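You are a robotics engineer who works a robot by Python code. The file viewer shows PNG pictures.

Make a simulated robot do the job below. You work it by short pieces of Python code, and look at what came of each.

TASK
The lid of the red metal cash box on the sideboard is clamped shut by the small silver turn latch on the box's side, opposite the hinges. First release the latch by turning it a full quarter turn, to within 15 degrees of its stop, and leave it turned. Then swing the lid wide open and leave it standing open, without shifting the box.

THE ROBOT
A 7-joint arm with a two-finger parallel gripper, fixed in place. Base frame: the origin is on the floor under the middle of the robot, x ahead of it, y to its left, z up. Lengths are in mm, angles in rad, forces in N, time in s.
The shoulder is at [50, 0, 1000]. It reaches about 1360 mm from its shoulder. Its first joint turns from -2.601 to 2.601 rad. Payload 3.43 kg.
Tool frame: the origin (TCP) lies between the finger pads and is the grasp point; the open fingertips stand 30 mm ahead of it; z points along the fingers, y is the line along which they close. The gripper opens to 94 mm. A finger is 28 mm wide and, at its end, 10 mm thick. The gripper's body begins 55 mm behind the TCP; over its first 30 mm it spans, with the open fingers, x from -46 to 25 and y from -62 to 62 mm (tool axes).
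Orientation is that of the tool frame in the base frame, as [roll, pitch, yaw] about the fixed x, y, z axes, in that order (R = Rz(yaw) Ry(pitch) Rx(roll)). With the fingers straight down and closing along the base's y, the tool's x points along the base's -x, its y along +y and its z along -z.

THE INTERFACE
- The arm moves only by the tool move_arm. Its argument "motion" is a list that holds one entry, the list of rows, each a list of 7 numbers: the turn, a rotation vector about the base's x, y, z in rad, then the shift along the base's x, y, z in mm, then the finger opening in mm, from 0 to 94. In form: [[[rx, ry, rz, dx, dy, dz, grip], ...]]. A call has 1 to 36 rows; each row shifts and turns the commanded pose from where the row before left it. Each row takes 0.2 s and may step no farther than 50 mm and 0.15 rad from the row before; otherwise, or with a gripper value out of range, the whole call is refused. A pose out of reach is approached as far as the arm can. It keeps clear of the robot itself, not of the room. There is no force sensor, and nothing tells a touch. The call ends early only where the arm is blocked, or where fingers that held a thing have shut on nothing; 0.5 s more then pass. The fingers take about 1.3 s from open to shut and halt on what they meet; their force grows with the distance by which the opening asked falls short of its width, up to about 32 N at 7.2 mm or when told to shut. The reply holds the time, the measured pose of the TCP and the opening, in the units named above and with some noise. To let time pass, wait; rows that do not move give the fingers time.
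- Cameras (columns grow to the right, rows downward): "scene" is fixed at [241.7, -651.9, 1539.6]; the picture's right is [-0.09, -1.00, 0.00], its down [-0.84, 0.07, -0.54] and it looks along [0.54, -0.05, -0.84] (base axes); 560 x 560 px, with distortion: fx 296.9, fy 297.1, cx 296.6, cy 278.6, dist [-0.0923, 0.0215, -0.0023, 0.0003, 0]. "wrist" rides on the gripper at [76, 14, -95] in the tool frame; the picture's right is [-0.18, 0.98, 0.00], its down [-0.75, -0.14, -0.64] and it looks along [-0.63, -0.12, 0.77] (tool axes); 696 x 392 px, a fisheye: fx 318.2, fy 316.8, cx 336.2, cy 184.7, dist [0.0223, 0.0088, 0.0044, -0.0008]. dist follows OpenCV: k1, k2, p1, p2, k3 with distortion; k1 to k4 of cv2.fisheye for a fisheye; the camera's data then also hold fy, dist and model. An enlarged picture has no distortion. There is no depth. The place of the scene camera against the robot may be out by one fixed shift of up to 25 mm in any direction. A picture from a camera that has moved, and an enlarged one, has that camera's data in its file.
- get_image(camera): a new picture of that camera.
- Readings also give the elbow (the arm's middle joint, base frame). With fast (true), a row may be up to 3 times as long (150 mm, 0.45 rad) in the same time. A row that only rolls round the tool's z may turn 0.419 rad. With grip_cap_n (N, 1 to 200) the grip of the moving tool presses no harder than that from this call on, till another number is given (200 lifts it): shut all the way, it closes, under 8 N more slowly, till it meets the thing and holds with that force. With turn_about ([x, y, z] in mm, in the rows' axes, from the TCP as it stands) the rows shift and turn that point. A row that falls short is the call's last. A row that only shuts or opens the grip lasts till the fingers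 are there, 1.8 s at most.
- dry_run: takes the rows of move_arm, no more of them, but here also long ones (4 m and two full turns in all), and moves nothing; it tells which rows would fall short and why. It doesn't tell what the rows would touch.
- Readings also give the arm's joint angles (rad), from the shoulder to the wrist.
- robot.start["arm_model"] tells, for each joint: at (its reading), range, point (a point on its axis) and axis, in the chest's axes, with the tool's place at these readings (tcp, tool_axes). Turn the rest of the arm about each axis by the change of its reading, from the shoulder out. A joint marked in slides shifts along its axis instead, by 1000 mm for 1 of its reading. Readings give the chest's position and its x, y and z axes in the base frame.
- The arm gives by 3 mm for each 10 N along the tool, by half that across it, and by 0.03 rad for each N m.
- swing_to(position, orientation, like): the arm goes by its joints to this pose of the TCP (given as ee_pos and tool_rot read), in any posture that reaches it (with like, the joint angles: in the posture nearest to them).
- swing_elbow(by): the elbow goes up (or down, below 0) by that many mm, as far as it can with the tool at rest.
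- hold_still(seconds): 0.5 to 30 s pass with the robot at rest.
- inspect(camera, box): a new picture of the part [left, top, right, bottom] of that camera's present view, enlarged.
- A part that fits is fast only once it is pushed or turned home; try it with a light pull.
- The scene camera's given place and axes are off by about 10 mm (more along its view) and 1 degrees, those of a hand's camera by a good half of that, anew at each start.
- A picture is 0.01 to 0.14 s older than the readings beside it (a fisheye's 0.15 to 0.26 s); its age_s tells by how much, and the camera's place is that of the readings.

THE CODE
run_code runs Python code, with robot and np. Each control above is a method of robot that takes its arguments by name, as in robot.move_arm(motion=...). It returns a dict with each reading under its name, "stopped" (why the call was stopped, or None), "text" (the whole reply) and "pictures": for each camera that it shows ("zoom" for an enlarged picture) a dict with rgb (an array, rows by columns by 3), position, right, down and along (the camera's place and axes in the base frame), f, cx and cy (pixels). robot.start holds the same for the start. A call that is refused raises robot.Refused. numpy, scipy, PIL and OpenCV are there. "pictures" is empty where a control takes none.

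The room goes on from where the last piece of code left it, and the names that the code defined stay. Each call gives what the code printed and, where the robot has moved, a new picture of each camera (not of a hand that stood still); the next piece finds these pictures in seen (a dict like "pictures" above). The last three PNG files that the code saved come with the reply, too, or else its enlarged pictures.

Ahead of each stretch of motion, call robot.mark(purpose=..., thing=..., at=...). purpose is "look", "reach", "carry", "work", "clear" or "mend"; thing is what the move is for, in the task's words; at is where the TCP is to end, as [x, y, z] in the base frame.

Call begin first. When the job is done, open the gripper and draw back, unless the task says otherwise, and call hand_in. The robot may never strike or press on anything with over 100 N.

Request:
begin()

```text
The code runs in /workdir/runs/start0.
time: 0.0
ee_pos: [928.2, -339.1, 1143.0]
tool_rot: [3.141, -0.001, -3.14]
gripper_width: 94.0
joint angles: [0.368, 1.92, 0.22, 0.281, 0.0, -1.92, -0.368]
elbow: [839.8, -307.8, 1310.6]
chest position: [-0.5, -0.8, 1000.4]
chest axes: [[1.0, 0.0, 0.0], [0.0, 1.0, 0.0], [0.0, 0.0, 1.0]]
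at 0 s; pictures: scene, wrist
```

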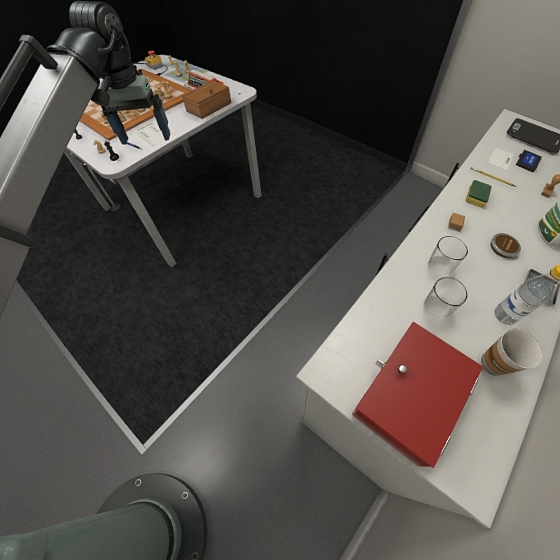

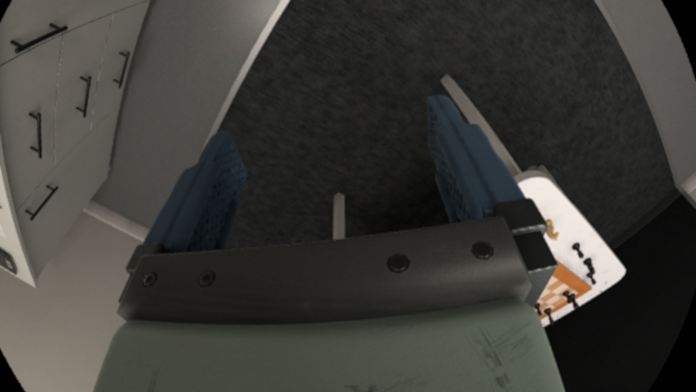

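```python
import json
print(robot.start.keys())
print(robot.start['arm_model'])
for k,v in robot.start['pictures'].items():
    print(k,{a:b for a,b in v.items() if a!='rgb'})
r=robot.inspect(camera='scene',box=[335,305,505,475])
z1=r['pictures']['zoom']
print({a:b for a,b in z1.items() if a!='rgb'}, z1['rgb'].shape)
r=robot.inspect(camera='scene',box=[355,335,425,405])
z2=r['pictures']['zoom']
print({a:b for a,b in z2.items() if a!='rgb'}, z2['rgb'].shape)
```

```text
dict_keys(['stopped', 'text', 'time', 'ee_pos', 'tool_rot', 'gripper_width', 'joint angles', 'elbow', 'chest position', 'chest axes', 'pictures', 'arm_model'])
{'at': [0.36792, 1.91969, 0.21991, 0.28152, 0.0, -1.91969, -0.36792], 'range': [[-2.56563, 2.56563], [0.66323, 2.40855], [0.0, 0.33161], [0.0, 0.33161], [-2.86234, 2.86234], [-2.00713, 2.00713], [-3.00197, 3.00197]], 'point': [[50.0, 0.0, -130.0], [50.0, 0.0, 0.0], [576.0, -202.8, 205.1], [840.3, -304.7, 308.2], [840.3, -304.7, 308.2], [928.0, -338.5, 342.3], [928.0, -338.5, 277.3]], 'axis': [[0.0, 0.0, -1.0], [-0.3598, -0.933, 0.0], [0.8768, -0.3381, 0.3419], [0.8768, -0.3381, 0.3419], [0.8768, -0.3381, 0.3419], [-0.3598, -0.933, 0.0], [-0.0001, 0.0, -1.0]], 'slides': [False, False, True, True, False, False, False], 'tcp': [928.0, -338.5, 142.3], 'tool_axes': [[-1.0, 0.0, 0.0001], [0.0, 1.0, 0.0], [-0.0001, 0.0, -1.0]]}
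scene {'position': array([ 241.7, -651.9, 1539.6]), 'right': array([-0.0865, -0.9963,  0.    ]), 'down': array([-0.8363,  0.0726, -0.5435]), 'along': array([ 0.5415, -0.047 , -0.8394]), 'f': 296.9, 'cx': 296.6, 'cy': 278.6, 'fy': 297.1, 'dist': array([-0.0923,  0.0215, -0.0023,  0.0003,  0.    ]), 'model': 'radial', 'age_s': 0.034}
wrist {'position': array([ 852.9, -324.4, 1238. ]), 'right': array([ 1.843e-01,  9.829e-01, -6.000e-04]), 'down': array([ 0.7531, -0.1407,  0.6427]), 'along': array([ 0.6316, -0.1189, -0.7661]), 'f': 318.2, 'cx': 336.2, 'cy': 184.7, 'fy': 316.8, 'dist': array([ 0.0223,  0.0088,  0.0044, -0.0008]), 'model': 'fisheye', 'age_s': 0.203}
{'position': array([ 241.7, -651.9, 1539.6]), 'right': array([-0.0865, -0.9963,  0.    ]), 'down': array([-0.8363,  0.0726, -0.5435]), 'along': array([ 0.5415, -0.047 , -0.8394]), 'f': 886.9, 'cx': -115.1, 'cy': -79.0, 'age_s': 0.034} (560, 560, 3)
{'position': array([ 241.7, -651.9, 1539.6]), 'right': array([-0.0865, -0.9963,  0.    ]), 'down': array([-0.8363,  0.0726, -0.5435]), 'along': array([ 0.5415, -0.047 , -0.8394]), 'f': 2239.3, 'cx': -443.7, 'cy': -429.2, 'age_s': 0.034} (560, 560, 3)
at 0 s; pictures: 002_zoom.png, 003_zoom.png
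```

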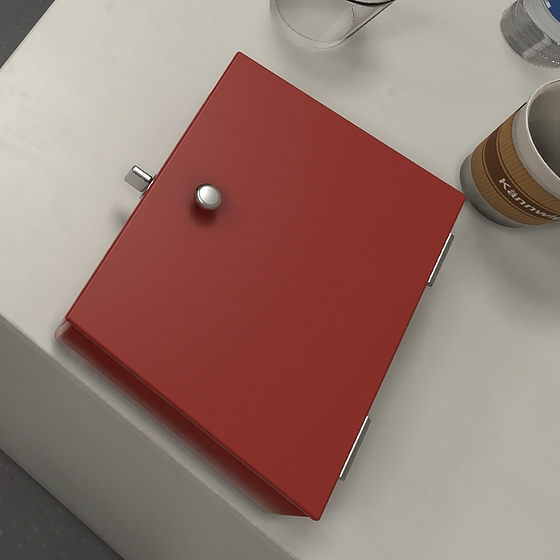

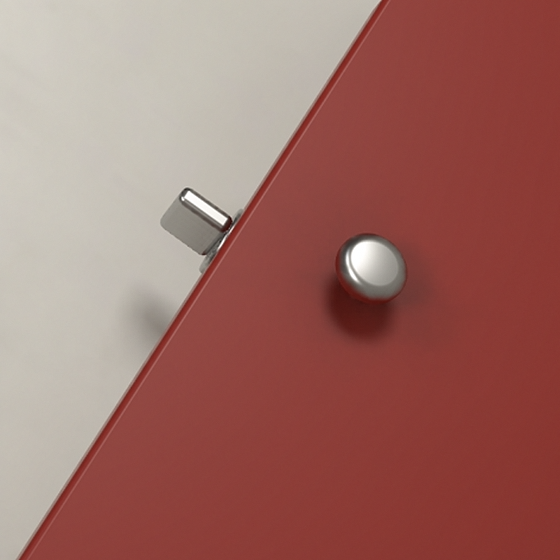

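```python
r=robot.inspect(camera='scene',box=[270,270,560,560]); z3=r['pictures']['zoom']
r=robot.inspect(camera='scene',box=[280,355,380,455]); z4=r['pictures']['zoom']
r=robot.inspect(camera='scene',box=[365,350,397,382]); z5=r['pictures']['zoom']
for z in (z3,z4,z5): print({a:b for a,b in z.items() if a in('f','cx','cy')})
```

```text
{'f': 513.5, 'cx': 51.1, 'cy': 14.8}
{'f': 1550.0, 'cx': 97.9, 'cy': -402.0}
{'f': 4005.4, 'cx': -879.6, 'cy': -922.2}
at 0 s; pictures: 004_zoom.png, 005_zoom.png, 006_zoom.png
```

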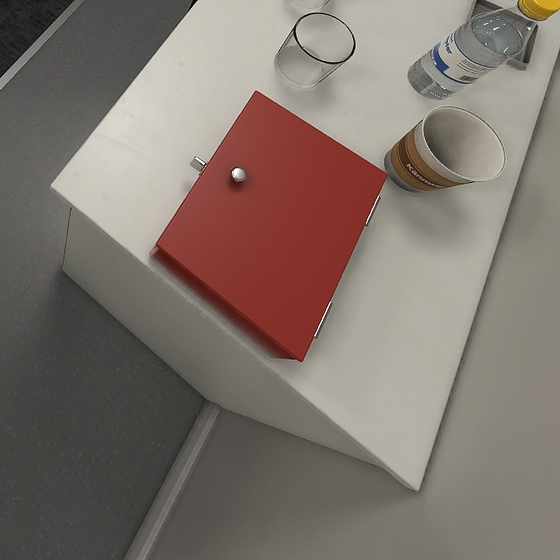

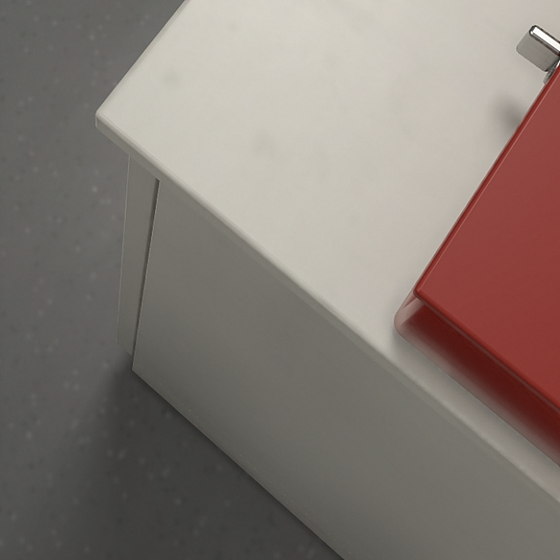

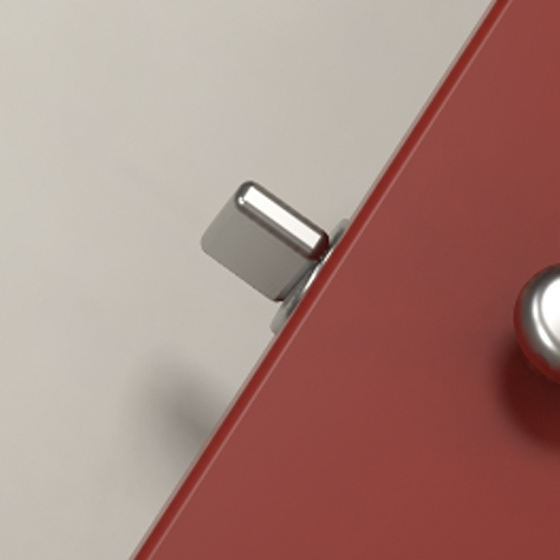

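```python
import cv2
from scipy.spatial.transform import Rotation as Rot
np.set_printoptions(precision=3,suppress=True)
def ray(c,u,v):
    f=c['f'];fy=c.get('fy',f)
    if 'dist' in c:
        K=np.array([[f,0,c['cx']],[0,fy,c['cy']],[0,0,1.]])
        p=np.array([[[u,v]]],float)
        if c['model']=='fisheye': x,y=cv2.fisheye.undistortPoints(p,K,np.array(c['dist'],float))[0,0]
        else: x,y=cv2.undistortPoints(p,K,np.array(c['dist'],float))[0,0]
    else: x,y=(u-c['cx'])/f,(v-c['cy'])/fy
    d=x*np.array(c['right'])+y*np.array(c['down'])+np.array(c['along'])
    return np.array(c['position'],float),d/np.linalg.norm(d)
def atz(c,u,v,z):
    o,d=ray(c,u,v); return o+d*(z-o[2])/d[2]
def proj(c,P):
    P=np.atleast_2d(np.array(P,float))-c['position']
    Q=np.stack([P@c['right'],P@c['down'],P@c['along']],1)
    f=c['f'];fy=c.get('fy',f)
    if 'dist' in c:
        K=np.array([[f,0,c['cx']],[0,fy,c['cy']],[0,0,1.]])
        if c['model']=='fisheye':
            r=np.hypot(Q[:,0],Q[:,1]);th=np.arctan2(r,Q[:,2]);k=c['dist']
            td=th*(1+k[0]*th**2+k[1]*th**4+k[2]*th**6+k[3]*th**8)
            return np.stack([f*td*Q[:,0]/r+c['cx'],fy*td*Q[:,1]/r+c['cy']],1)
        return cv2.projectPoints(Q,np.zeros(3),np.zeros(3),K,np.array(c['dist'],float))[0][:,0]
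    return np.stack([f*Q[:,0]/Q[:,2]+c['cx'],fy*Q[:,1]/Q[:,2]+c['cy']],1)
print('foot',atz(z4,133,371,0),atz(z4,340,556,0),atz(z3,205,399,0))
for H in (750,800,850,900,950,1000):
    print(H,'side top',atz(z4,160,180,H-25),'corner',atz(z4,96,114,H),'back',atz(z3,419,489,H),'front far',atz(z3,197,0,H))
for H in (900,950,1000,1050):
    c=[atz(z1,*p,H) for p in [(239,52),(465,197),(318,520),(66,320)]]
    print(H,c,[np.linalg.norm(c[i]-c[i-1]) for i in range(4)], 'knob',atz(z2,374,263,H+20),'tab',atz(z5,245,190,H-20))
```

```text
foot [ 411.501 -698.146    0.   ] [ 256.243 -858.536    0.   ] [  105.608 -1011.802     0.   ]
750 side top [ 416.581 -698.471  725.   ] corner [ 445.381 -668.623  750.   ] back [   69.353 -1060.304   750.   ] front far [ 760.307 -970.305  750.   ]
800 side top [ 405.847 -695.613  775.   ] corner [ 432.483 -667.564  800.   ] back [   80.266 -1034.442   800.   ] front far [ 727.467 -950.142  800.   ]
850 side top [ 395.113 -692.754  825.   ] corner [ 419.585 -666.505  850.   ] back [   91.18  -1008.581   850.   ] front far [ 694.627 -929.98   850.   ]
900 side top [ 384.379 -689.896  875.   ] corner [ 406.687 -665.446  900.   ] back [ 102.094 -982.72   900.   ] front far [ 661.787 -909.817  900.   ]
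950 side top [ 373.645 -687.037  925.   ] corner [ 393.79  -664.387  950.   ] back [ 113.007 -956.858  950.   ] front far [ 628.947 -889.655  950.   ]
1000 side top [ 362.91  -684.179  975.   ] corner [ 380.892 -663.328 1000.   ] back [ 123.921 -930.997 1000.   ] front far [ 596.107 -869.493 1000.   ]
900 [array([ 508.366, -953.768,  900.   ]), array([  384.182, -1080.65 ,   900.   ]), array([ 206.941, -908.748,  900.   ]), array([ 328.797, -780.407,  900.   ])] [np.float64(249.5978158580474), np.float64(177.5408909633966), np.float64(246.91085247416544), np.float64(176.97552320968603)] knob [ 396.323 -890.763  920.   ] tab [ 431.52  -856.093  880.   ]
950 [array([ 487.52, -930.17,  950.  ]), array([  373.044, -1047.133,   950.   ]), array([ 209.658, -888.669,  950.   ]), array([ 321.989, -770.361,  950.   ])] [np.float64(230.08579147890046), np.float64(163.66183444655812), np.float64(227.60887839081917), np.float64(163.14066367171807)] knob [ 383.846 -871.487  970.   ] tab [ 417.131 -840.614  930.   ]
1000 [array([ 466.674, -906.572, 1000.   ]), array([  361.905, -1013.616,  1000.   ]), array([ 212.375, -868.59 , 1000.   ]), array([ 315.18 , -760.316, 1000.   ])] [np.float64(210.57376709975355), np.float64(149.78277792971977), np.float64(208.30690430747285), np.float64(149.30580413375017)] knob [ 371.368 -852.212 1020.   ] tab [ 402.742 -825.136  980.   ]
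1050 [array([ 445.827, -882.974, 1050.   ]), array([ 350.767, -980.099, 1050.   ]), array([ 215.093, -848.512, 1050.   ]), array([ 308.371, -750.27 , 1050.   ])] [np.float64(191.0617427206067), np.float64(135.90372141288145), np.float64(189.00493022412664), np.float64(135.47094459578219)] knob [ 358.89  -832.936 1070.   ] tab [ 388.353 -809.657 1030.   ]
at 0 s; pictures: none, as the robot has not moved
```

```python
r=robot.inspect(camera='scene',box=[40,0,200,160]); z6=r['pictures']['zoom']
r=robot.inspect(camera='scene',box=[90,60,180,150]); z7=r['pictures']['zoom']
r=robot.inspect(camera='scene',box=[400,200,560,360]); z8=r['pictures']['zoom']
```

```text
at 0 s; pictures: 007_zoom.png, 008_zoom.png, 009_zoom.png
```

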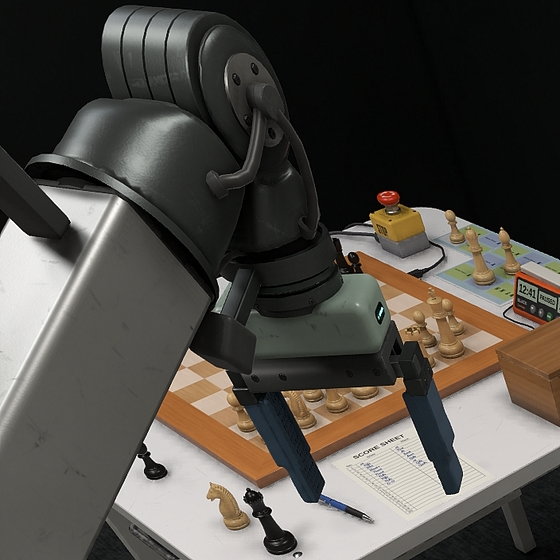

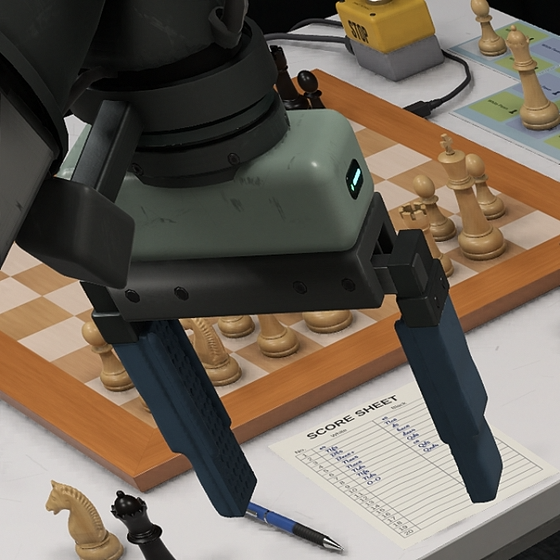

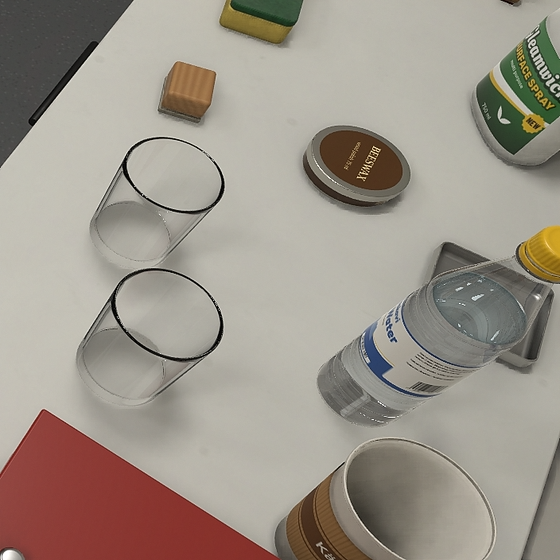

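```python
from PIL import Image, ImageDraw
from scipy.optimize import least_squares
AM=robot.start['arm_model']
def fk(q,full=False):
    T=np.eye(4);Ts=[]
    for i in range(7):
        d=q[i]-AM['at'][i];a=np.array(AM['axis'][i]);a/=np.linalg.norm(a);p=np.array(AM['point'][i])
        M=np.eye(4)
        if AM['slides'][i]: M[:3,3]=a*d*1000
        else:
            R=Rot.from_rotvec(a*d).as_matrix();M[:3,:3]=R;M[:3,3]=p-R@p
        T=T@M
    p=T[:3,:3]@np.array(AM['tcp'])+T[:3,3]+[0,0,1000]
    return p,T[:3,:3]@np.array(AM['tool_axes']).T
def ik(p,R,q0):
    def f(x):
        q=[x[0],x[1],x[2]/2,x[2]/2,*x[3:]];pp,RR=fk(q)
        return np.r_[(pp-p)/200,Rot.from_matrix(RR@R.T).as_rotvec()]
    x=least_squares(f,[q0[0],q0[1],q0[2]+q0[3],*q0[4:]]).x
    return np.array([x[0],x[1],x[2]/2,x[2]/2,*x[3:]])
def overlay(c,polys,name,scale=1):
    im=Image.fromarray(np.array(c['rgb']).astype(np.uint8))
    if scale!=1: im=im.resize((im.width*scale,im.height*scale),Image.LANCZOS)
    d=ImageDraw.Draw(im)
    for P,col in polys:
        uv=(proj(c,P)+0.5)*scale-0.5
        if len(uv)==1:
            u,v=uv[0];d.line([u-4,v,u+4,v],fill=col);d.line([u,v-4,u,v+4],fill=col)
        else: d.line([tuple(x) for x in uv],fill=col)
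    im.save(name)
def circ(c,a,r):
    a=np.array(a,float);a/=np.linalg.norm(a);u=np.cross(a,[0.1,0.2,1]);u/=np.linalg.norm(u);v=np.cross(a,u)
    t=np.linspace(0,2*np.pi,50)[:,None];return np.array(c)+r*(np.cos(t)*u+np.sin(t)*v)
W=np.array([928,-338.5,1342.3]);a=np.array(AM['axis'][2]);b=np.array(AM['axis'][5])
p0,R0=fk(AM['at'])
pol=[([W],'red'),([p0],'red'),(circ(W-a*100,a,60),'yellow'),(circ(W-a*150,a,70),'cyan'),(circ(W+b*30,b,40),'lime'),(circ(W-b*30,b,40),'lime'),(circ(p0+[0,0,115],[0,0,1],35),'magenta')]
for s in(-1,1): pol.append(([p0+R0@[x,s*y,30] for x,y in [(-14,47),(14,47),(14,57),(-14,57),(-14,47)]],'red'))
pol.append(([p0+R0@[x,y,-55] for x,y in [(-46,62),(25,62),(25,-62),(-46,-62),(-46,62)]],'orange'))
overlay(z6,pol,'ov1.png',2);overlay(z7,pol,'ov2.png',2)
print({a:b for a,b in z7.items() if a in('f','cx','cy')})
```

```text
{'f': 1602.1, 'cx': 1208.0, 'cy': 1272.1}
at 0 s; pictures: ov1.png, ov2.png
```

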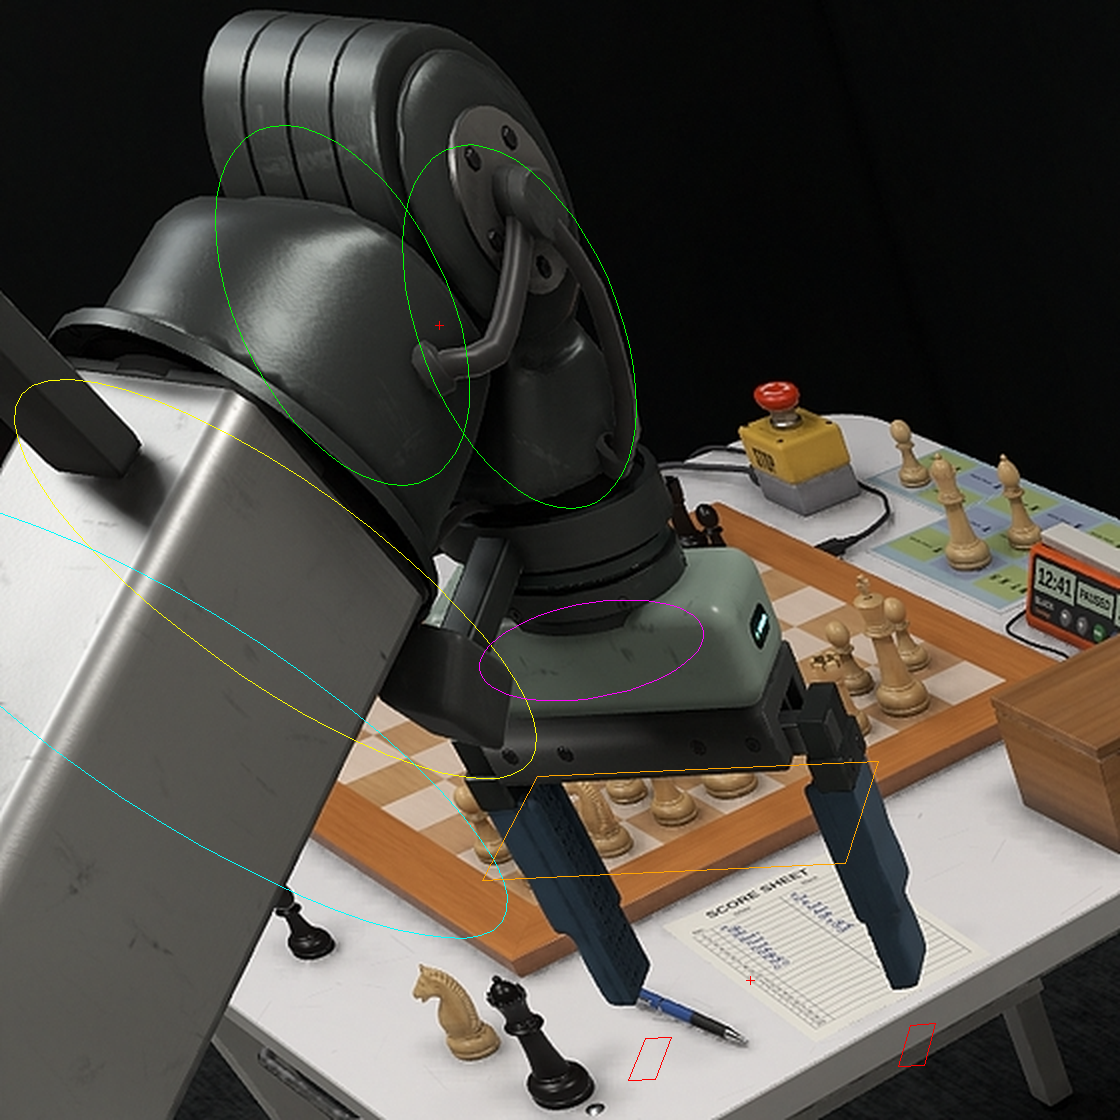

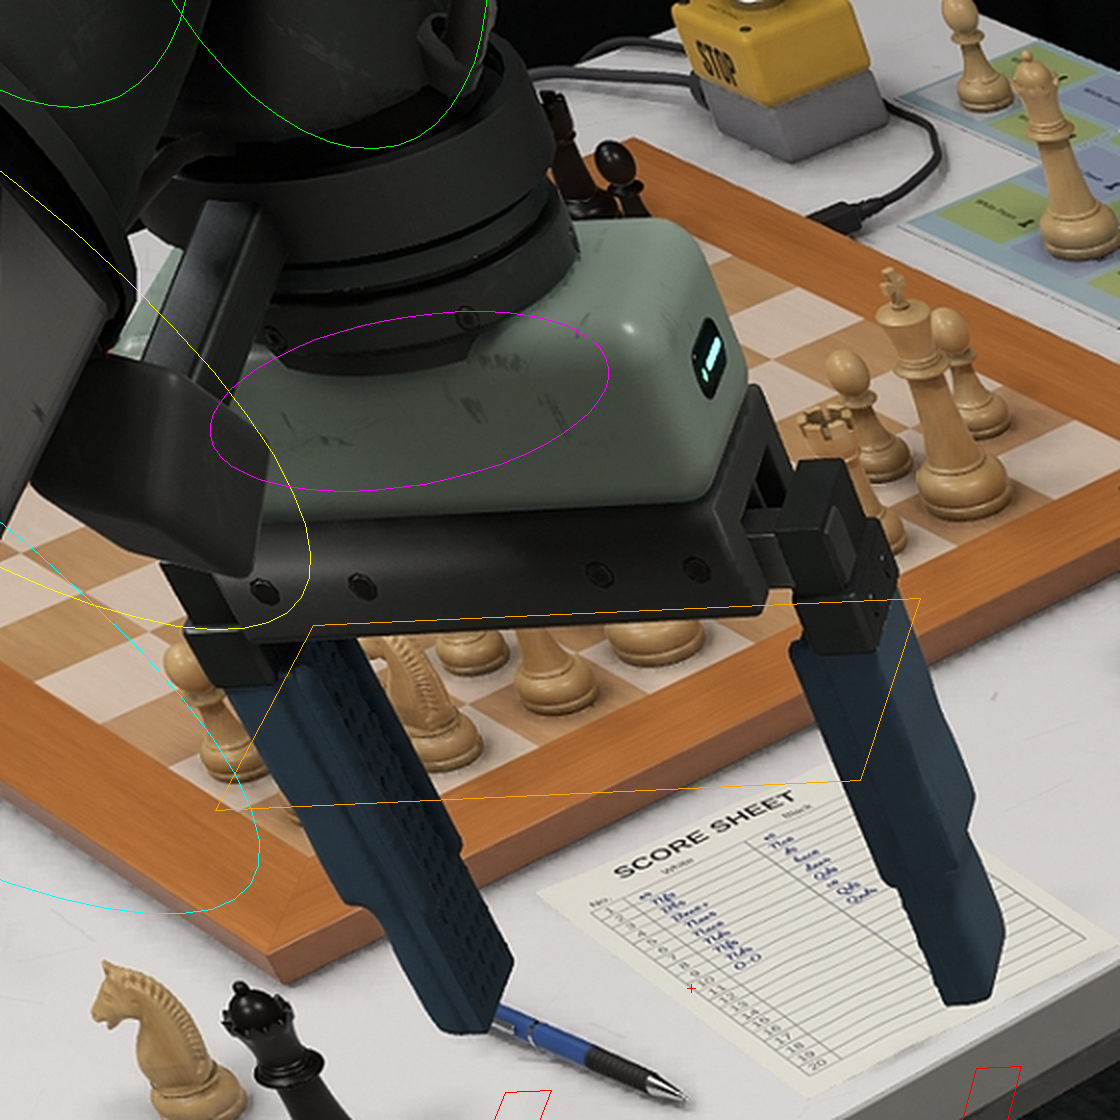

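```python
UP=np.array([0,0,1.])
def toolR(n,pitch,roll=0):
    z=-n*np.cos(pitch)-UP*np.sin(pitch); x=UP*np.cos(pitch)-n*np.sin(pitch); y=np.cross(z,x)
    return np.stack([x,y,z],1)@Rot.from_rotvec([0,0,roll]).as_matrix()
def Rof(r): return Rot.from_euler('xyz',r['tool_rot']).as_matrix()
cur={'p':np.array(robot.start['ee_pos'],float),'R':Rof(robot.start),'g':94.}
def ease(N):
    t=np.arange(1,N+1)/N; return 0.5*t+0.5*(3*t**2-2*t**3)
def line(p1,R1,g1,N,frm=None):
    p0,R0,g0=frm if frm is not None else (cur['p'],cur['R'],cur['g'])
    rv=Rot.from_matrix(R1@R0.T).as_rotvec()
    return [(p0+s*(p1-p0),Rot.from_rotvec(s*rv).as_matrix()@R0,g0+s*(g1-g0)) for s in ease(N)]
def rows(path):
    p,R=cur['p'],cur['R'];out=[]
    for p1,R1,g in path:
        out.append([*map(float,Rot.from_matrix(R1@R.T).as_rotvec()),*map(float,p1-p),float(g)]);p,R=p1,R1
    return out
log=[]
def go(path,**kw):
    r=robot.move_arm(motion=[rows(path)],**kw)
    cur['p'],cur['R'],cur['g']=path[-1]
    print(r['text']);print('stopped',r['stopped'],'err',np.array(r['ee_pos'])-cur['p'],Rot.from_matrix(Rof(r)@cur['R'].T).as_rotvec())
    log.append(r);return r
n=np.array([0.695,0.719,0]);n/=np.linalg.norm(n)
P1=np.array([535,-748,960.]);R1=toolR(n,np.radians(10))
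path=line(P1,R1,94,17)
q=AM['at']
for p,R,g in path:
    q=ik(p,R,q);print(p,q)
print(robot.dry_run(motion=[rows(path)])['text'])
for ro in(-1.57,0,1.57): print(ik(np.array([440,-845,850.]),toolR(n,0,ro),q))
```

```text
[ 914.674 -353.166 1136.705] [ 0.38   1.914  0.25   0.25  -0.037 -1.949 -0.418]
[ 897.548 -370.976 1128.734] [ 0.395  1.906  0.248  0.248 -0.089 -1.981 -0.481]
[ 877.299 -392.033 1119.31 ] [ 0.412  1.895  0.246  0.246 -0.154 -2.013 -0.558]
[ 854.41  -415.836 1108.657] [ 0.431  1.882  0.243  0.243 -0.234 -2.041 -0.648]
[ 829.36  -441.887 1096.999] [ 0.452  1.866  0.239  0.239 -0.327 -2.062 -0.749]
[ 802.629 -469.685 1084.558] [ 0.475  1.847  0.235  0.235 -0.431 -2.071 -0.859]
[ 774.698 -498.732 1071.558] [ 0.499  1.825  0.23   0.23  -0.542 -2.066 -0.971]
[ 746.046 -528.527 1058.223] [ 0.525  1.801  0.225  0.225 -0.656 -2.047 -1.082]
[ 717.154 -558.573 1044.777] [ 0.552  1.774  0.219  0.219 -0.768 -2.013 -1.185]
[ 688.502 -588.368 1031.442] [ 0.58   1.746  0.213  0.213 -0.876 -1.967 -1.278]
[ 660.571 -617.415 1018.442] [ 0.61   1.716  0.207  0.207 -0.977 -1.911 -1.357]
[ 633.84  -645.213 1006.001] [ 0.64   1.686  0.202  0.202 -1.069 -1.848 -1.422]
[ 608.79  -671.264  994.343] [ 0.67   1.657  0.197  0.197 -1.153 -1.783 -1.473]
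[ 585.901 -695.067  983.69 ] [ 0.7    1.629  0.192  0.192 -1.228 -1.719 -1.511]
[ 565.652 -716.124  974.266] [ 0.728  1.604  0.189  0.189 -1.295 -1.66  -1.538]
[ 548.526 -733.934  966.295] [ 0.752  1.582  0.186  0.186 -1.351 -1.607 -1.555]
[ 535. -748.  960.] [ 0.773  1.565  0.184  0.184 -1.396 -1.565 -1.565]
would fall short: row 1, 2, 3, 4, 5, 6, 7, 8, 9, 10, 11, 12, 13, 14, 15, 16, 17 (row 1: the arm would meet the robot's body; short by 4.0 mm and 0.017 rad; another posture of the arm reaches the last pose)
[ 0.924  1.402  0.196  0.196 -1.597 -1.417 -2.969]
[ 0.924  1.402  0.196  0.196 -1.597 -1.417 -1.399]
[ 0.924  1.402  0.196  0.196 -1.597 -1.417  0.171]
at 0 s; pictures: scene, wrist
```

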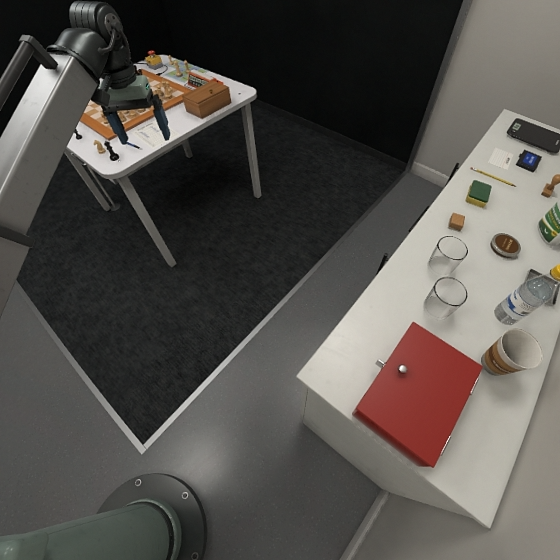

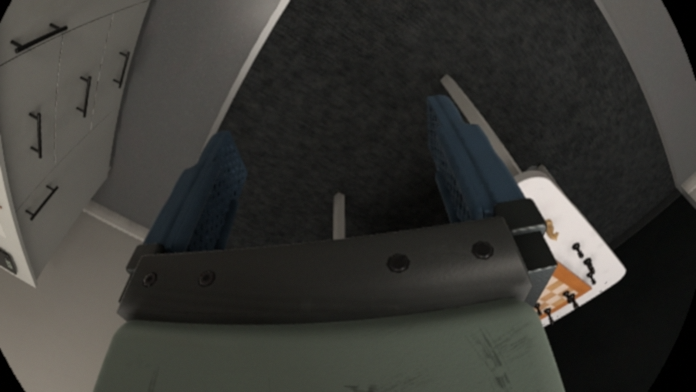

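```python
def orth(R): return Rot.from_matrix(R).as_matrix()
def jline(q0,q1,g0,g1,N):
    out=[]
    for s in ease(N):
        p,R=fk(np.array(q0)+s*(np.array(q1)-np.array(q0)));out.append((p,orth(R),g0+s*(g1-g0)))
    return out
q1=ik(P1,R1,q)
path=jline(AM['at'],q1,94,60,17)
rw=np.array(rows(path))
print(np.linalg.norm(rw[:,:3],axis=1),np.linalg.norm(rw[:,3:6],axis=1))
for p,R,g in path: print(p)
print(robot.dry_run(motion=[rows(path)])['text'])
```

```text
[0.047 0.06  0.073 0.084 0.095 0.104 0.112 0.119 0.124 0.127 0.127 0.125
 0.12  0.112 0.101 0.087 0.07 ] [25.56  32.161 37.6   41.889 45.005 46.949 47.744 47.446 46.14  43.937
 40.975 37.402 33.371 29.021 24.471 19.802 15.051]
[ 919.567 -359.    1129.481]
[ 907.876 -384.608 1113.929]
[ 892.674 -414.285 1096.551]
[ 873.823 -446.913 1078.255]
[ 851.371 -481.328 1059.899]
[ 825.587 -516.369 1042.248]
[ 796.974 -550.929 1025.928]
[ 766.241 -584.026 1011.393]
[ 734.254 -614.846  998.912]
[ 701.96  -642.787  988.571]
[ 670.317 -667.468  980.294]
[ 640.216 -688.722  973.884]
[ 612.432 -706.566  969.064]
[ 587.594 -721.156  965.531]
[ 566.187 -732.737  962.996]
[ 548.565 -741.594  961.213]
[ 535. -748.  960.]
every row is in reach
at 0 s; pictures: scene, wrist
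```

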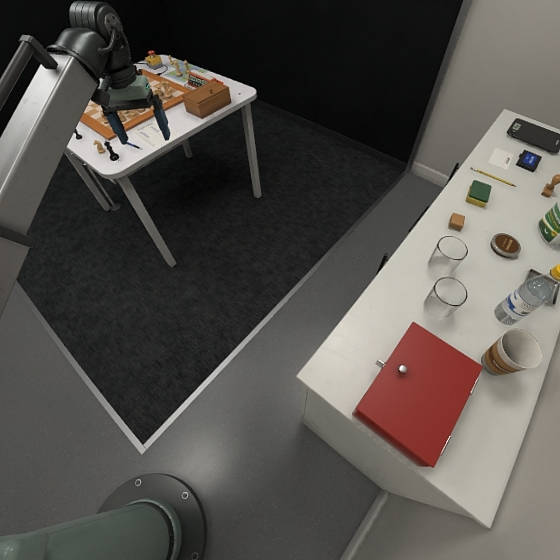

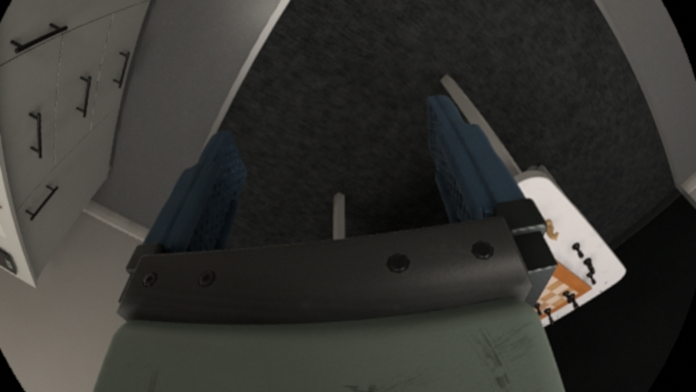

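```python
w0=robot.get_image(camera='wrist')['pictures']['wrist']
w0a=robot.inspect(camera='wrist',box=[170,110,290,230])['pictures']['zoom']
w0b=robot.inspect(camera='wrist',box=[400,60,520,180])['pictures']['zoom']
s0a=robot.inspect(camera='scene',box=[150,150,290,290])['pictures']['zoom']
robot.mark(purpose='reach',thing='silver turn latch',at=P1.tolist())
r=go(path)
```

```text
time: 3.9
ee_pos: [535.6, -747.2, 957.5]
tool_rot: [-3.128, -1.396, -2.351]
gripper_width: 60.3
joint angles: [0.771, 1.564, 0.157, 0.211, -1.395, -1.564, -1.562]
elbow: [597.8, -535.5, 992.8]
joints allow a turn about the tool's z of: [4.538, -1.396]
chest position: [-0.5, -0.8, 1000.4]
chest axes: [[1.0, 0.0, 0.0], [0.0, 1.0, 0.0], [0.0, 0.0, 1.0]]
stopped None err [ 0.6  0.8 -2.5] [-0.001 -0.002  0.002]
at 4 s; pictures: scene, wrist, 015_zoom.png, 016_zoom.png, 017_zoom.png
```

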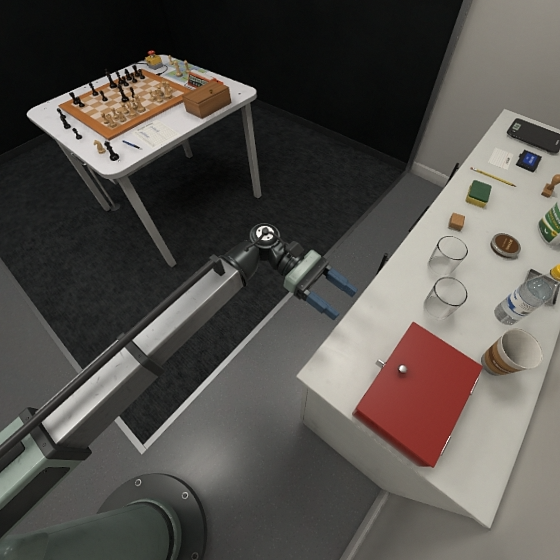

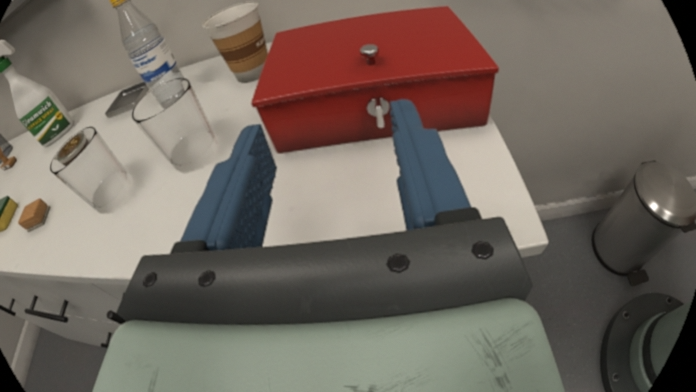

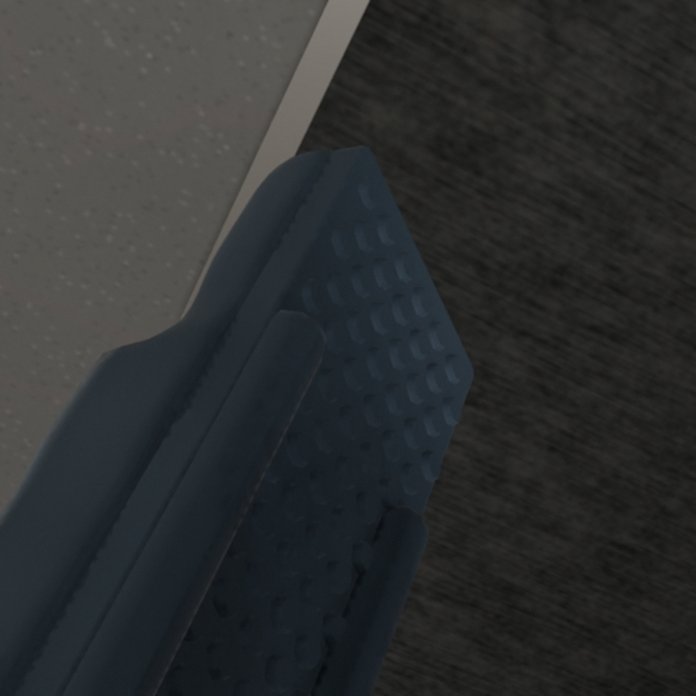

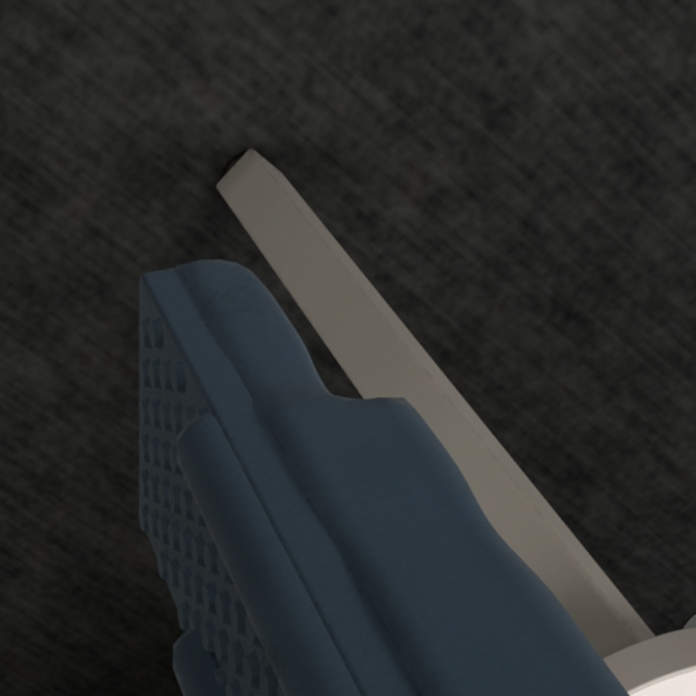

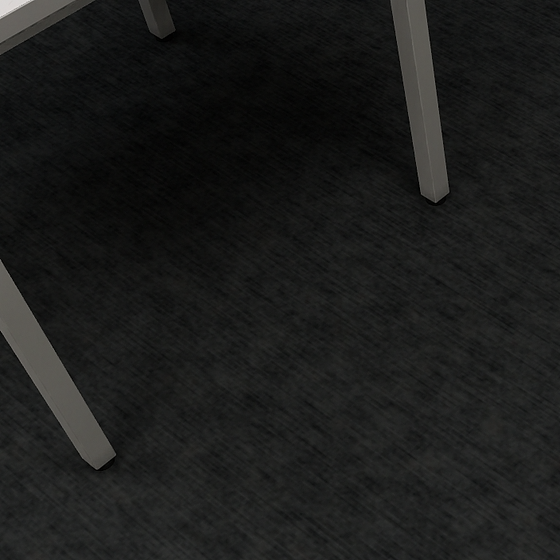

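```python
r1=robot.get_image(camera='wrist');w1=r1['pictures']['wrist'];print(r1['text'])
w1a=robot.inspect(camera='wrist',box=[240,0,510,200])['pictures']['zoom']
w1b=robot.inspect(camera='wrist',box=[325,35,425,135])['pictures']['zoom']
s1a=robot.inspect(camera='scene',box=[235,210,365,340])['pictures']['zoom']
for z in (w1,w1a,w1b,s1a): print({a:b for a,b in z.items() if a!='rgb'},z['rgb'].shape)
```

```text
taken
{'position': array([ 580.4, -679.9, 1051.5]), 'right': array([-0.686,  0.705, -0.182]), 'down': array([ 0.632,  0.452, -0.63 ]), 'along': array([-0.362, -0.547, -0.755]), 'f': 318.2, 'cx': 336.2, 'cy': 184.7, 'fy': 316.8, 'dist': array([ 0.022,  0.009,  0.004, -0.001]), 'model': 'fisheye', 'age_s': 0.192} (392, 696, 3)
{'position': array([ 580.4, -679.9, 1051.5]), 'right': array([-0.686,  0.705, -0.182]), 'down': array([ 0.632,  0.452, -0.63 ]), 'along': array([-0.362, -0.547, -0.755]), 'f': 674.4, 'cx': 235.5, 'cy': 575.7, 'age_s': 0.192} (696, 696, 3)
{'position': array([ 580.4, -679.9, 1051.5]), 'right': array([-0.686,  0.705, -0.182]), 'down': array([ 0.632,  0.452, -0.63 ]), 'along': array([-0.362, -0.547, -0.755]), 'f': 1916.2, 'cx': 89.3, 'cy': 998.9, 'age_s': 0.192} (696, 696, 3)
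{'position': array([ 241.7, -651.9, 1539.6]), 'right': array([-0.086, -0.996,  0.   ]), 'down': array([-0.836,  0.073, -0.543]), 'along': array([ 0.541, -0.047, -0.839]), 'f': 1266.9, 'cx': 265.2, 'cy': 295.0, 'age_s': 0.022} (560, 560, 3)
at 4 s; pictures: 021_zoom.png, 022_zoom.png, 023_zoom.png
```

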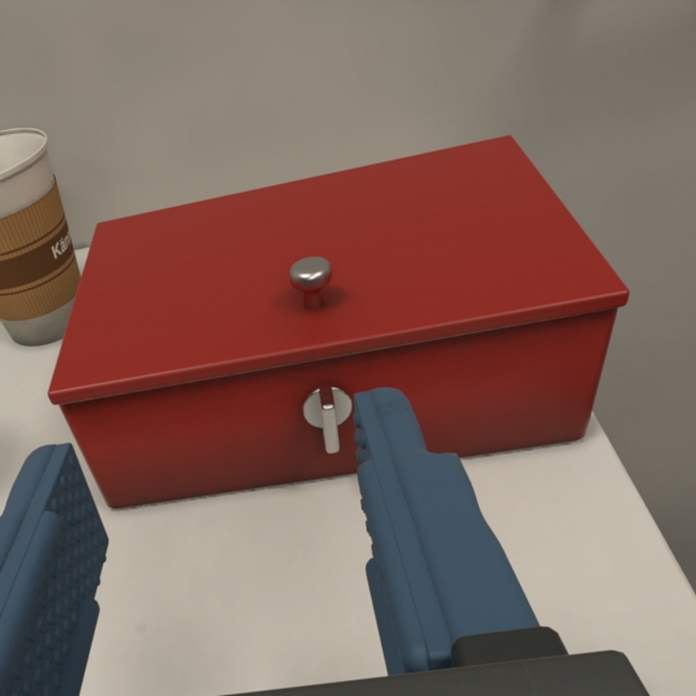

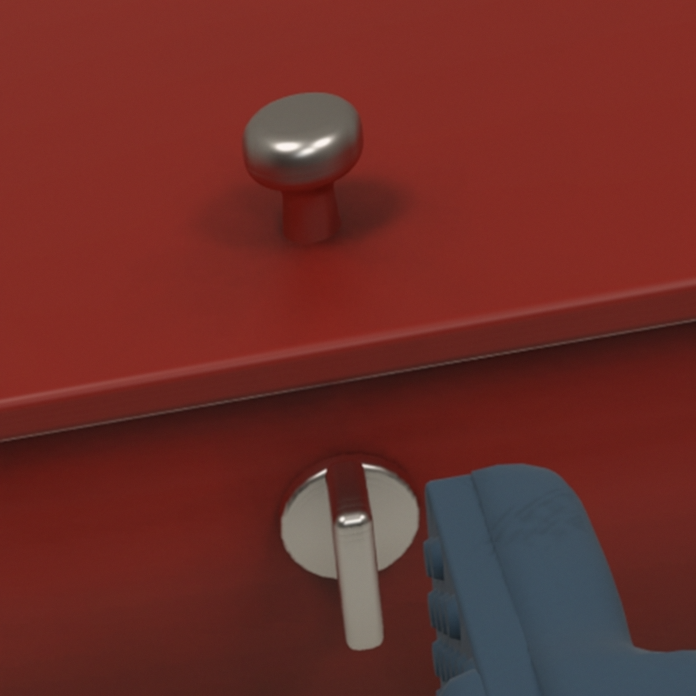

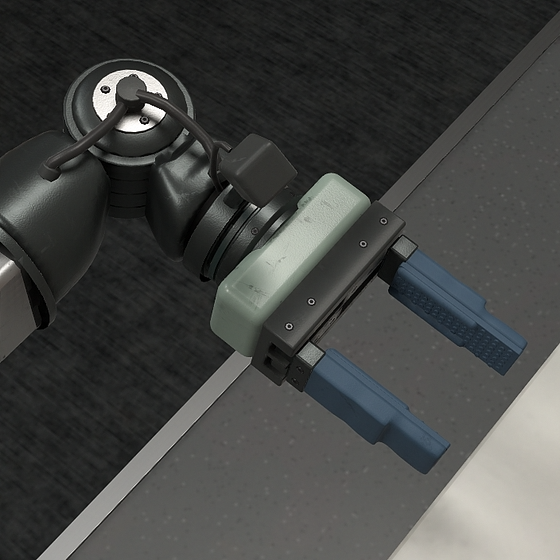

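```python
s1b=robot.inspect(camera='scene',box=[282,247,360,325])['pictures']['zoom']
w1c=robot.inspect(camera='wrist',box=[120,110,320,310])['pictures']['zoom']
w1d=robot.inspect(camera='wrist',box=[370,90,570,290])['pictures']['zoom']
```

```text
at 4 s; pictures: 024_zoom.png, 025_zoom.png, 026_zoom.png
```

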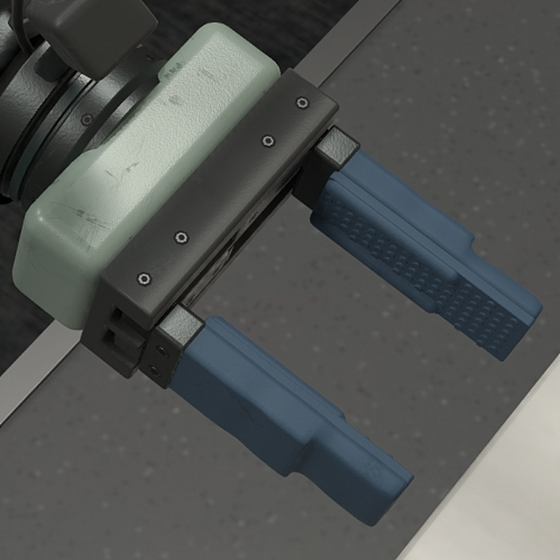

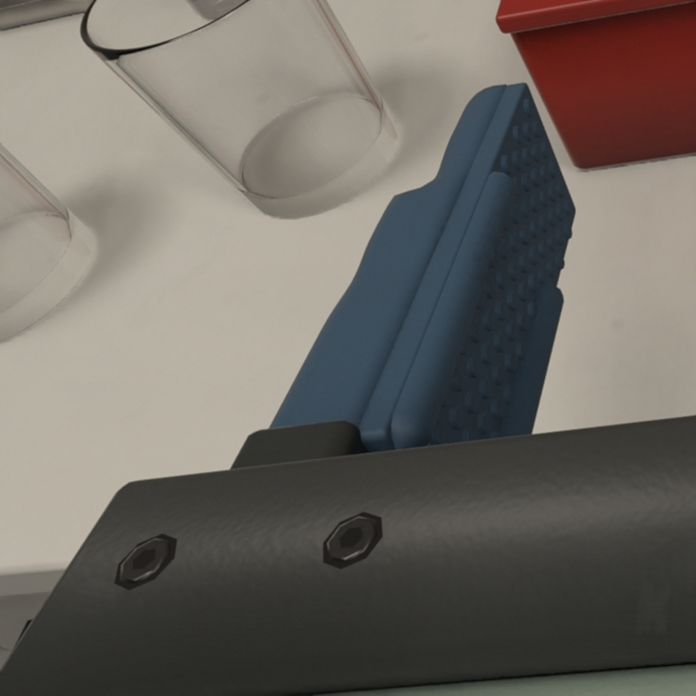

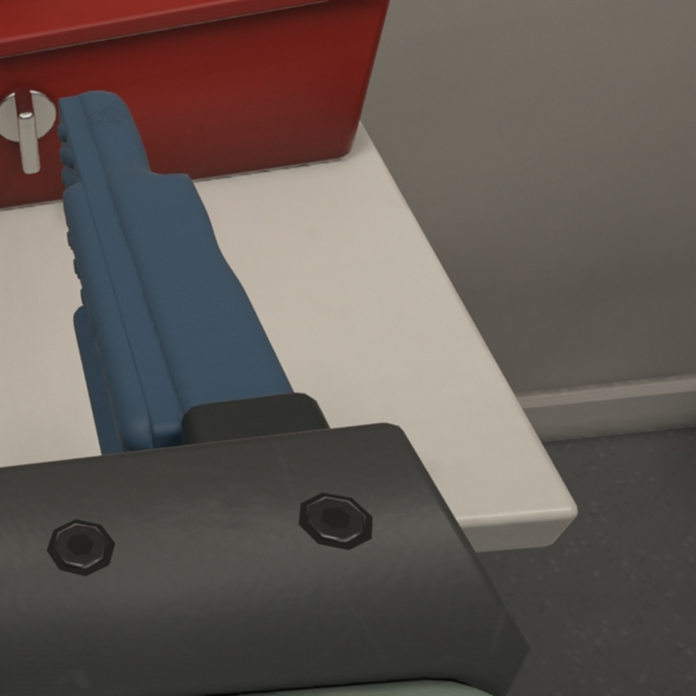

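```python
pose0=(np.array([928.0,-338.7,1142.6]),Rof(robot.start))
pose1=(np.array(log[0]['ee_pos']),Rof(log[0]))
def camR(c): return np.stack([c['right'],c['down'],c['along']],1)
ws=robot.start['pictures']['wrist']
HE_R=orth(Rof(robot.start).T@camR(ws));HE_p=Rof(robot.start).T@(ws['position']-np.array(robot.start['ee_pos']))
print(HE_p,HE_R)
def toolpose(c):
    R=orth(camR(c)@HE_R.T);return c['position']-R@HE_p,R
print(toolpose(w1),pose1,fk(log[0]['joint angles']))
pose1=toolpose(w1)
def is_scene(c): return abs(c['position'][2]-1539.6)<0.2
def fix(c,X):
    c=dict(c);R=camR(c)
    if is_scene(c): c['position']=c['position']+X['sp'];R=Rot.from_rotvec(X['sr']).as_matrix()@R
    else: c['position']=c['position']+R@X['wp'];R=R@Rot.from_rotvec(X['wr']).as_matrix()
    c['right'],c['down'],c['along']=R.T;return c
X0=dict(sp=np.zeros(3),sr=np.zeros(3),wp=np.zeros(3),wr=np.zeros(3),scr=np.array([15,25,42,-62.]),tip=np.array([14,0.5,30.]),
 F=np.array([418,-867,900.]),yaw=np.array([0.8]),dim=np.array([250,178.]),H=np.array([800.]),tc=np.array([432,-667.]),knob=np.array([-30,25.]),tab=np.array([20,-35,12.]),inset=np.array([3.]))
def B(X,a,b,c):
    y=X['yaw'][0];n=np.array([np.cos(y),np.sin(y),0]);t=np.array([-n[1],n[0],0]);return X['F']+a*n+b*t+c*UP
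obs=[]
def T(pose,f): return lambda X: pose[0]+pose[1]@np.array(f(X))
def scr(s,k): return lambda X:[X['scr'][0],s*X['scr'][k],X['scr'][3]]
def tip(sx,sy,g): return lambda X:[sx*X['tip'][0],sy*(g/2+X['tip'][1]),X['tip'][2]]
for c,pose,L in [(s1b,pose1,[(scr(1,2),144.5,279),(scr(1,1),181,237.5),(scr(-1,1),268,141),(scr(-1,2),302,103.5),(tip(1,-1,60.2),542.5,305),(tip(-1,-1,60.2),502,362),(tip(1,1,60.2),413.5,476)]),
  (z7,pose0,[(scr(1,2),131.5,295.5),(scr(1,1),180.5,293),(scr(-1,1),299.5,287),(scr(-1,2),348,284.5),(tip(1,1,94),244,516),(tip(-1,1,94),257,485)]),
  (w1c,toolpose(w1c),[(scr(-1,2),146,561),(scr(-1,1),352,540),(tip(1,-1,60.2),525,83),(tip(-1,-1,60.2),575,211)]),
  (w1d,toolpose(w1d),[(scr(1,1),81,547),(scr(1,2),336,520),(tip(1,1,60.2),60,98)]),
  (w0a,toolpose(w0a),[(tip(1,-1,94),368,146),(tip(-1,-1,94),473,375)]),
  (w0b,toolpose(w0b),[(tip(1,1,94),140,274),(tip(-1,1,94),139,525)])]:
    for f,u,v in L: obs.append((c,T(pose,f),u,v,2.))
cor={'FL':lambda X:B(X,0,-X['dim'][0]/2,0),'FR':lambda X:B(X,0,X['dim'][0]/2,0),'BL':lambda X:B(X,-X['dim'][1],-X['dim'][0]/2,0),'BR':lambda X:B(X,-X['dim'][1],X['dim'][0]/2,0),
 'tc':lambda X:np.r_[X['tc'],X['H']],'knob':lambda X:B(X,X['knob'][0],0,X['knob'][1]),
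 'tabT':lambda X:B(X,X['tab'][0],0,X['tab'][1]+X['tab'][2]),'tabB':lambda X:B(X,X['tab'][0],0,X['tab'][1]-X['tab'][2]),
 'bL':lambda X:B(X,-X['inset'][0],-X['dim'][0]/2+X['inset'][0]+2,X['H'][0]-X['F'][2]),'bR':lambda X:B(X,-X['inset'][0],X['dim'][0]/2-X['inset'][0]-2,X['H'][0]-X['F'][2])}
for c,k,u,v,s in [(z1,'FL',239,52,1),(z1,'BL',465,197,1),(z1,'BR',318,520,1),(z1,'FR',66,320,1),(w1a,'FL',49,392,1.5),(w1a,'BL',97,223,1.5),(w1a,'BR',512,135,1.5),(w1a,'FR',629,291,1.5),
  (z4,'tc',96,114,3),(w1d,'tc',577,510,3),(z2,'knob',375,261,3),(w1b,'knob',302,120,4),(z5,'tabT',243,188,4),(w1b,'tabT',353,519,3),(w1b,'tabB',365,648,3),(w1a,'bL',112,508,3),(w1a,'bR',583,438,3)]:
    obs.append((c,cor[k],u,v,s))
def pack(X): return np.concatenate([X[k] for k in X0])
def unpack(x):
    X={};i=0
    for k in X0: X[k]=x[i:i+len(X0[k])];i+=len(X0[k])
    return X
def res(x):
    X=unpack(x);o=[(proj(fix(c,X),f(X))[0]-[u,v])/s for c,f,u,v,s in obs]
    return np.concatenate(o+[X['sp']/18,X['sr']/0.015,X['wp']/5,X['wr']/0.008,[(X['tip'][2]-30)/1,(X['inset'][0]-3)/2]])
def solve(Xi):
    sol=least_squares(res,pack(Xi),x_scale='jac');X=unpack(sol.x);S=unpack(np.sqrt(np.diag(np.linalg.pinv(sol.jac.T@sol.jac))))
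    for k in X: print(k,X[k],'+-',S[k])
    print('cost',sol.cost,np.round(sol.fun,1));return X
X=solve(X0)
```

```text
[ 75.371  14.876 -94.916] [[-0.186 -0.752 -0.632]
 [ 0.983 -0.142 -0.12 ]
 [ 0.001 -0.644  0.765]]
(array([ 535.165, -748.026,  960.815]), array([[-0.119, -0.72 , -0.684],
       [-0.125,  0.694, -0.709],
       [ 0.985,  0.001, -0.173]])) (array([ 535.6, -747.2,  957.5]), array([[-0.122, -0.72 , -0.683],
       [-0.124,  0.694, -0.709],
       [ 0.985, -0.002, -0.174]])) (array([ 535.899, -746.86 ,  959.15 ]), array([[-0.123, -0.721, -0.682],
       [-0.124,  0.693, -0.71 ],
       [ 0.985, -0.003, -0.175]]))
sp [ -6.389  16.298 -27.012] +- [2.427 2.533 4.463]
sr [ 0.003  0.003 -0.016] +- [0.003 0.006 0.002]
wp [ 4.183  1.307 -8.852] +- [0.22  0.659 0.991]
wr [-0.002 -0.008 -0.005] +- [0.003 0.001 0.001]
scr [ 24.381  22.067  40.166 -64.37 ] +- [0.381 0.172 0.266 1.062]
tip [14.179  1.295 29.726] +- [0.123 0.226 0.925]
F [ 399.483 -842.686  900.981] +- [1.117 1.034 0.855]
yaw [0.786] +- [0.002]
dim [237.17  169.105] +- [1.533 1.473]
H [826.611] +- [1.537]
tc [ 411.109 -650.94 ] +- [1.428 1.096]
knob [-30.726  18.115] +- [0.84 0.8 ]
tab [ 16.848 -30.905  12.343] +- [0.703 0.758 0.406]
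inset [1.361] +- [0.724]
cost 90.75927159301037 [-0.7 -0.7  0.1 -1.   1.2 -1.9  1.7 -2.5 -4.8  9.   1.  -0.9  0.8 -1.
 -0.7  0.6 -0.2  0.6  0.7  0.3  1.1  0.3 -1.   1.1 -0.3 -2.3  0.6 -0.1
  0.5 -0.2 -0.8 -0.5 -0.2  1.1 -0.   0.3 -0.4  0.7 -0.2  0.2 -1.8 -0.4
  0.8  1.2  0.2 -0.1  0.4 -2.3  0.7 -0.2  0.9 -1.6 -0.1  0.8  1.1 -1.5
 -0.5 -0.7  0.2 -0.2 -0.2  1.9  0.   0.7 -0.2 -1.   0.3 -0.7 -0.7  0.7
  0.6 -0.4 -0.6  0.6  0.6 -0.3  0.8 -0.1 -0.2  0.1 -1.   1.2 -0.4  0.9
 -1.5  0.2  0.2 -1.1  0.8  0.3 -1.8 -0.2 -1.  -0.6 -0.3 -0.8]
at 4 s; pictures: none, as the robot has not moved
```

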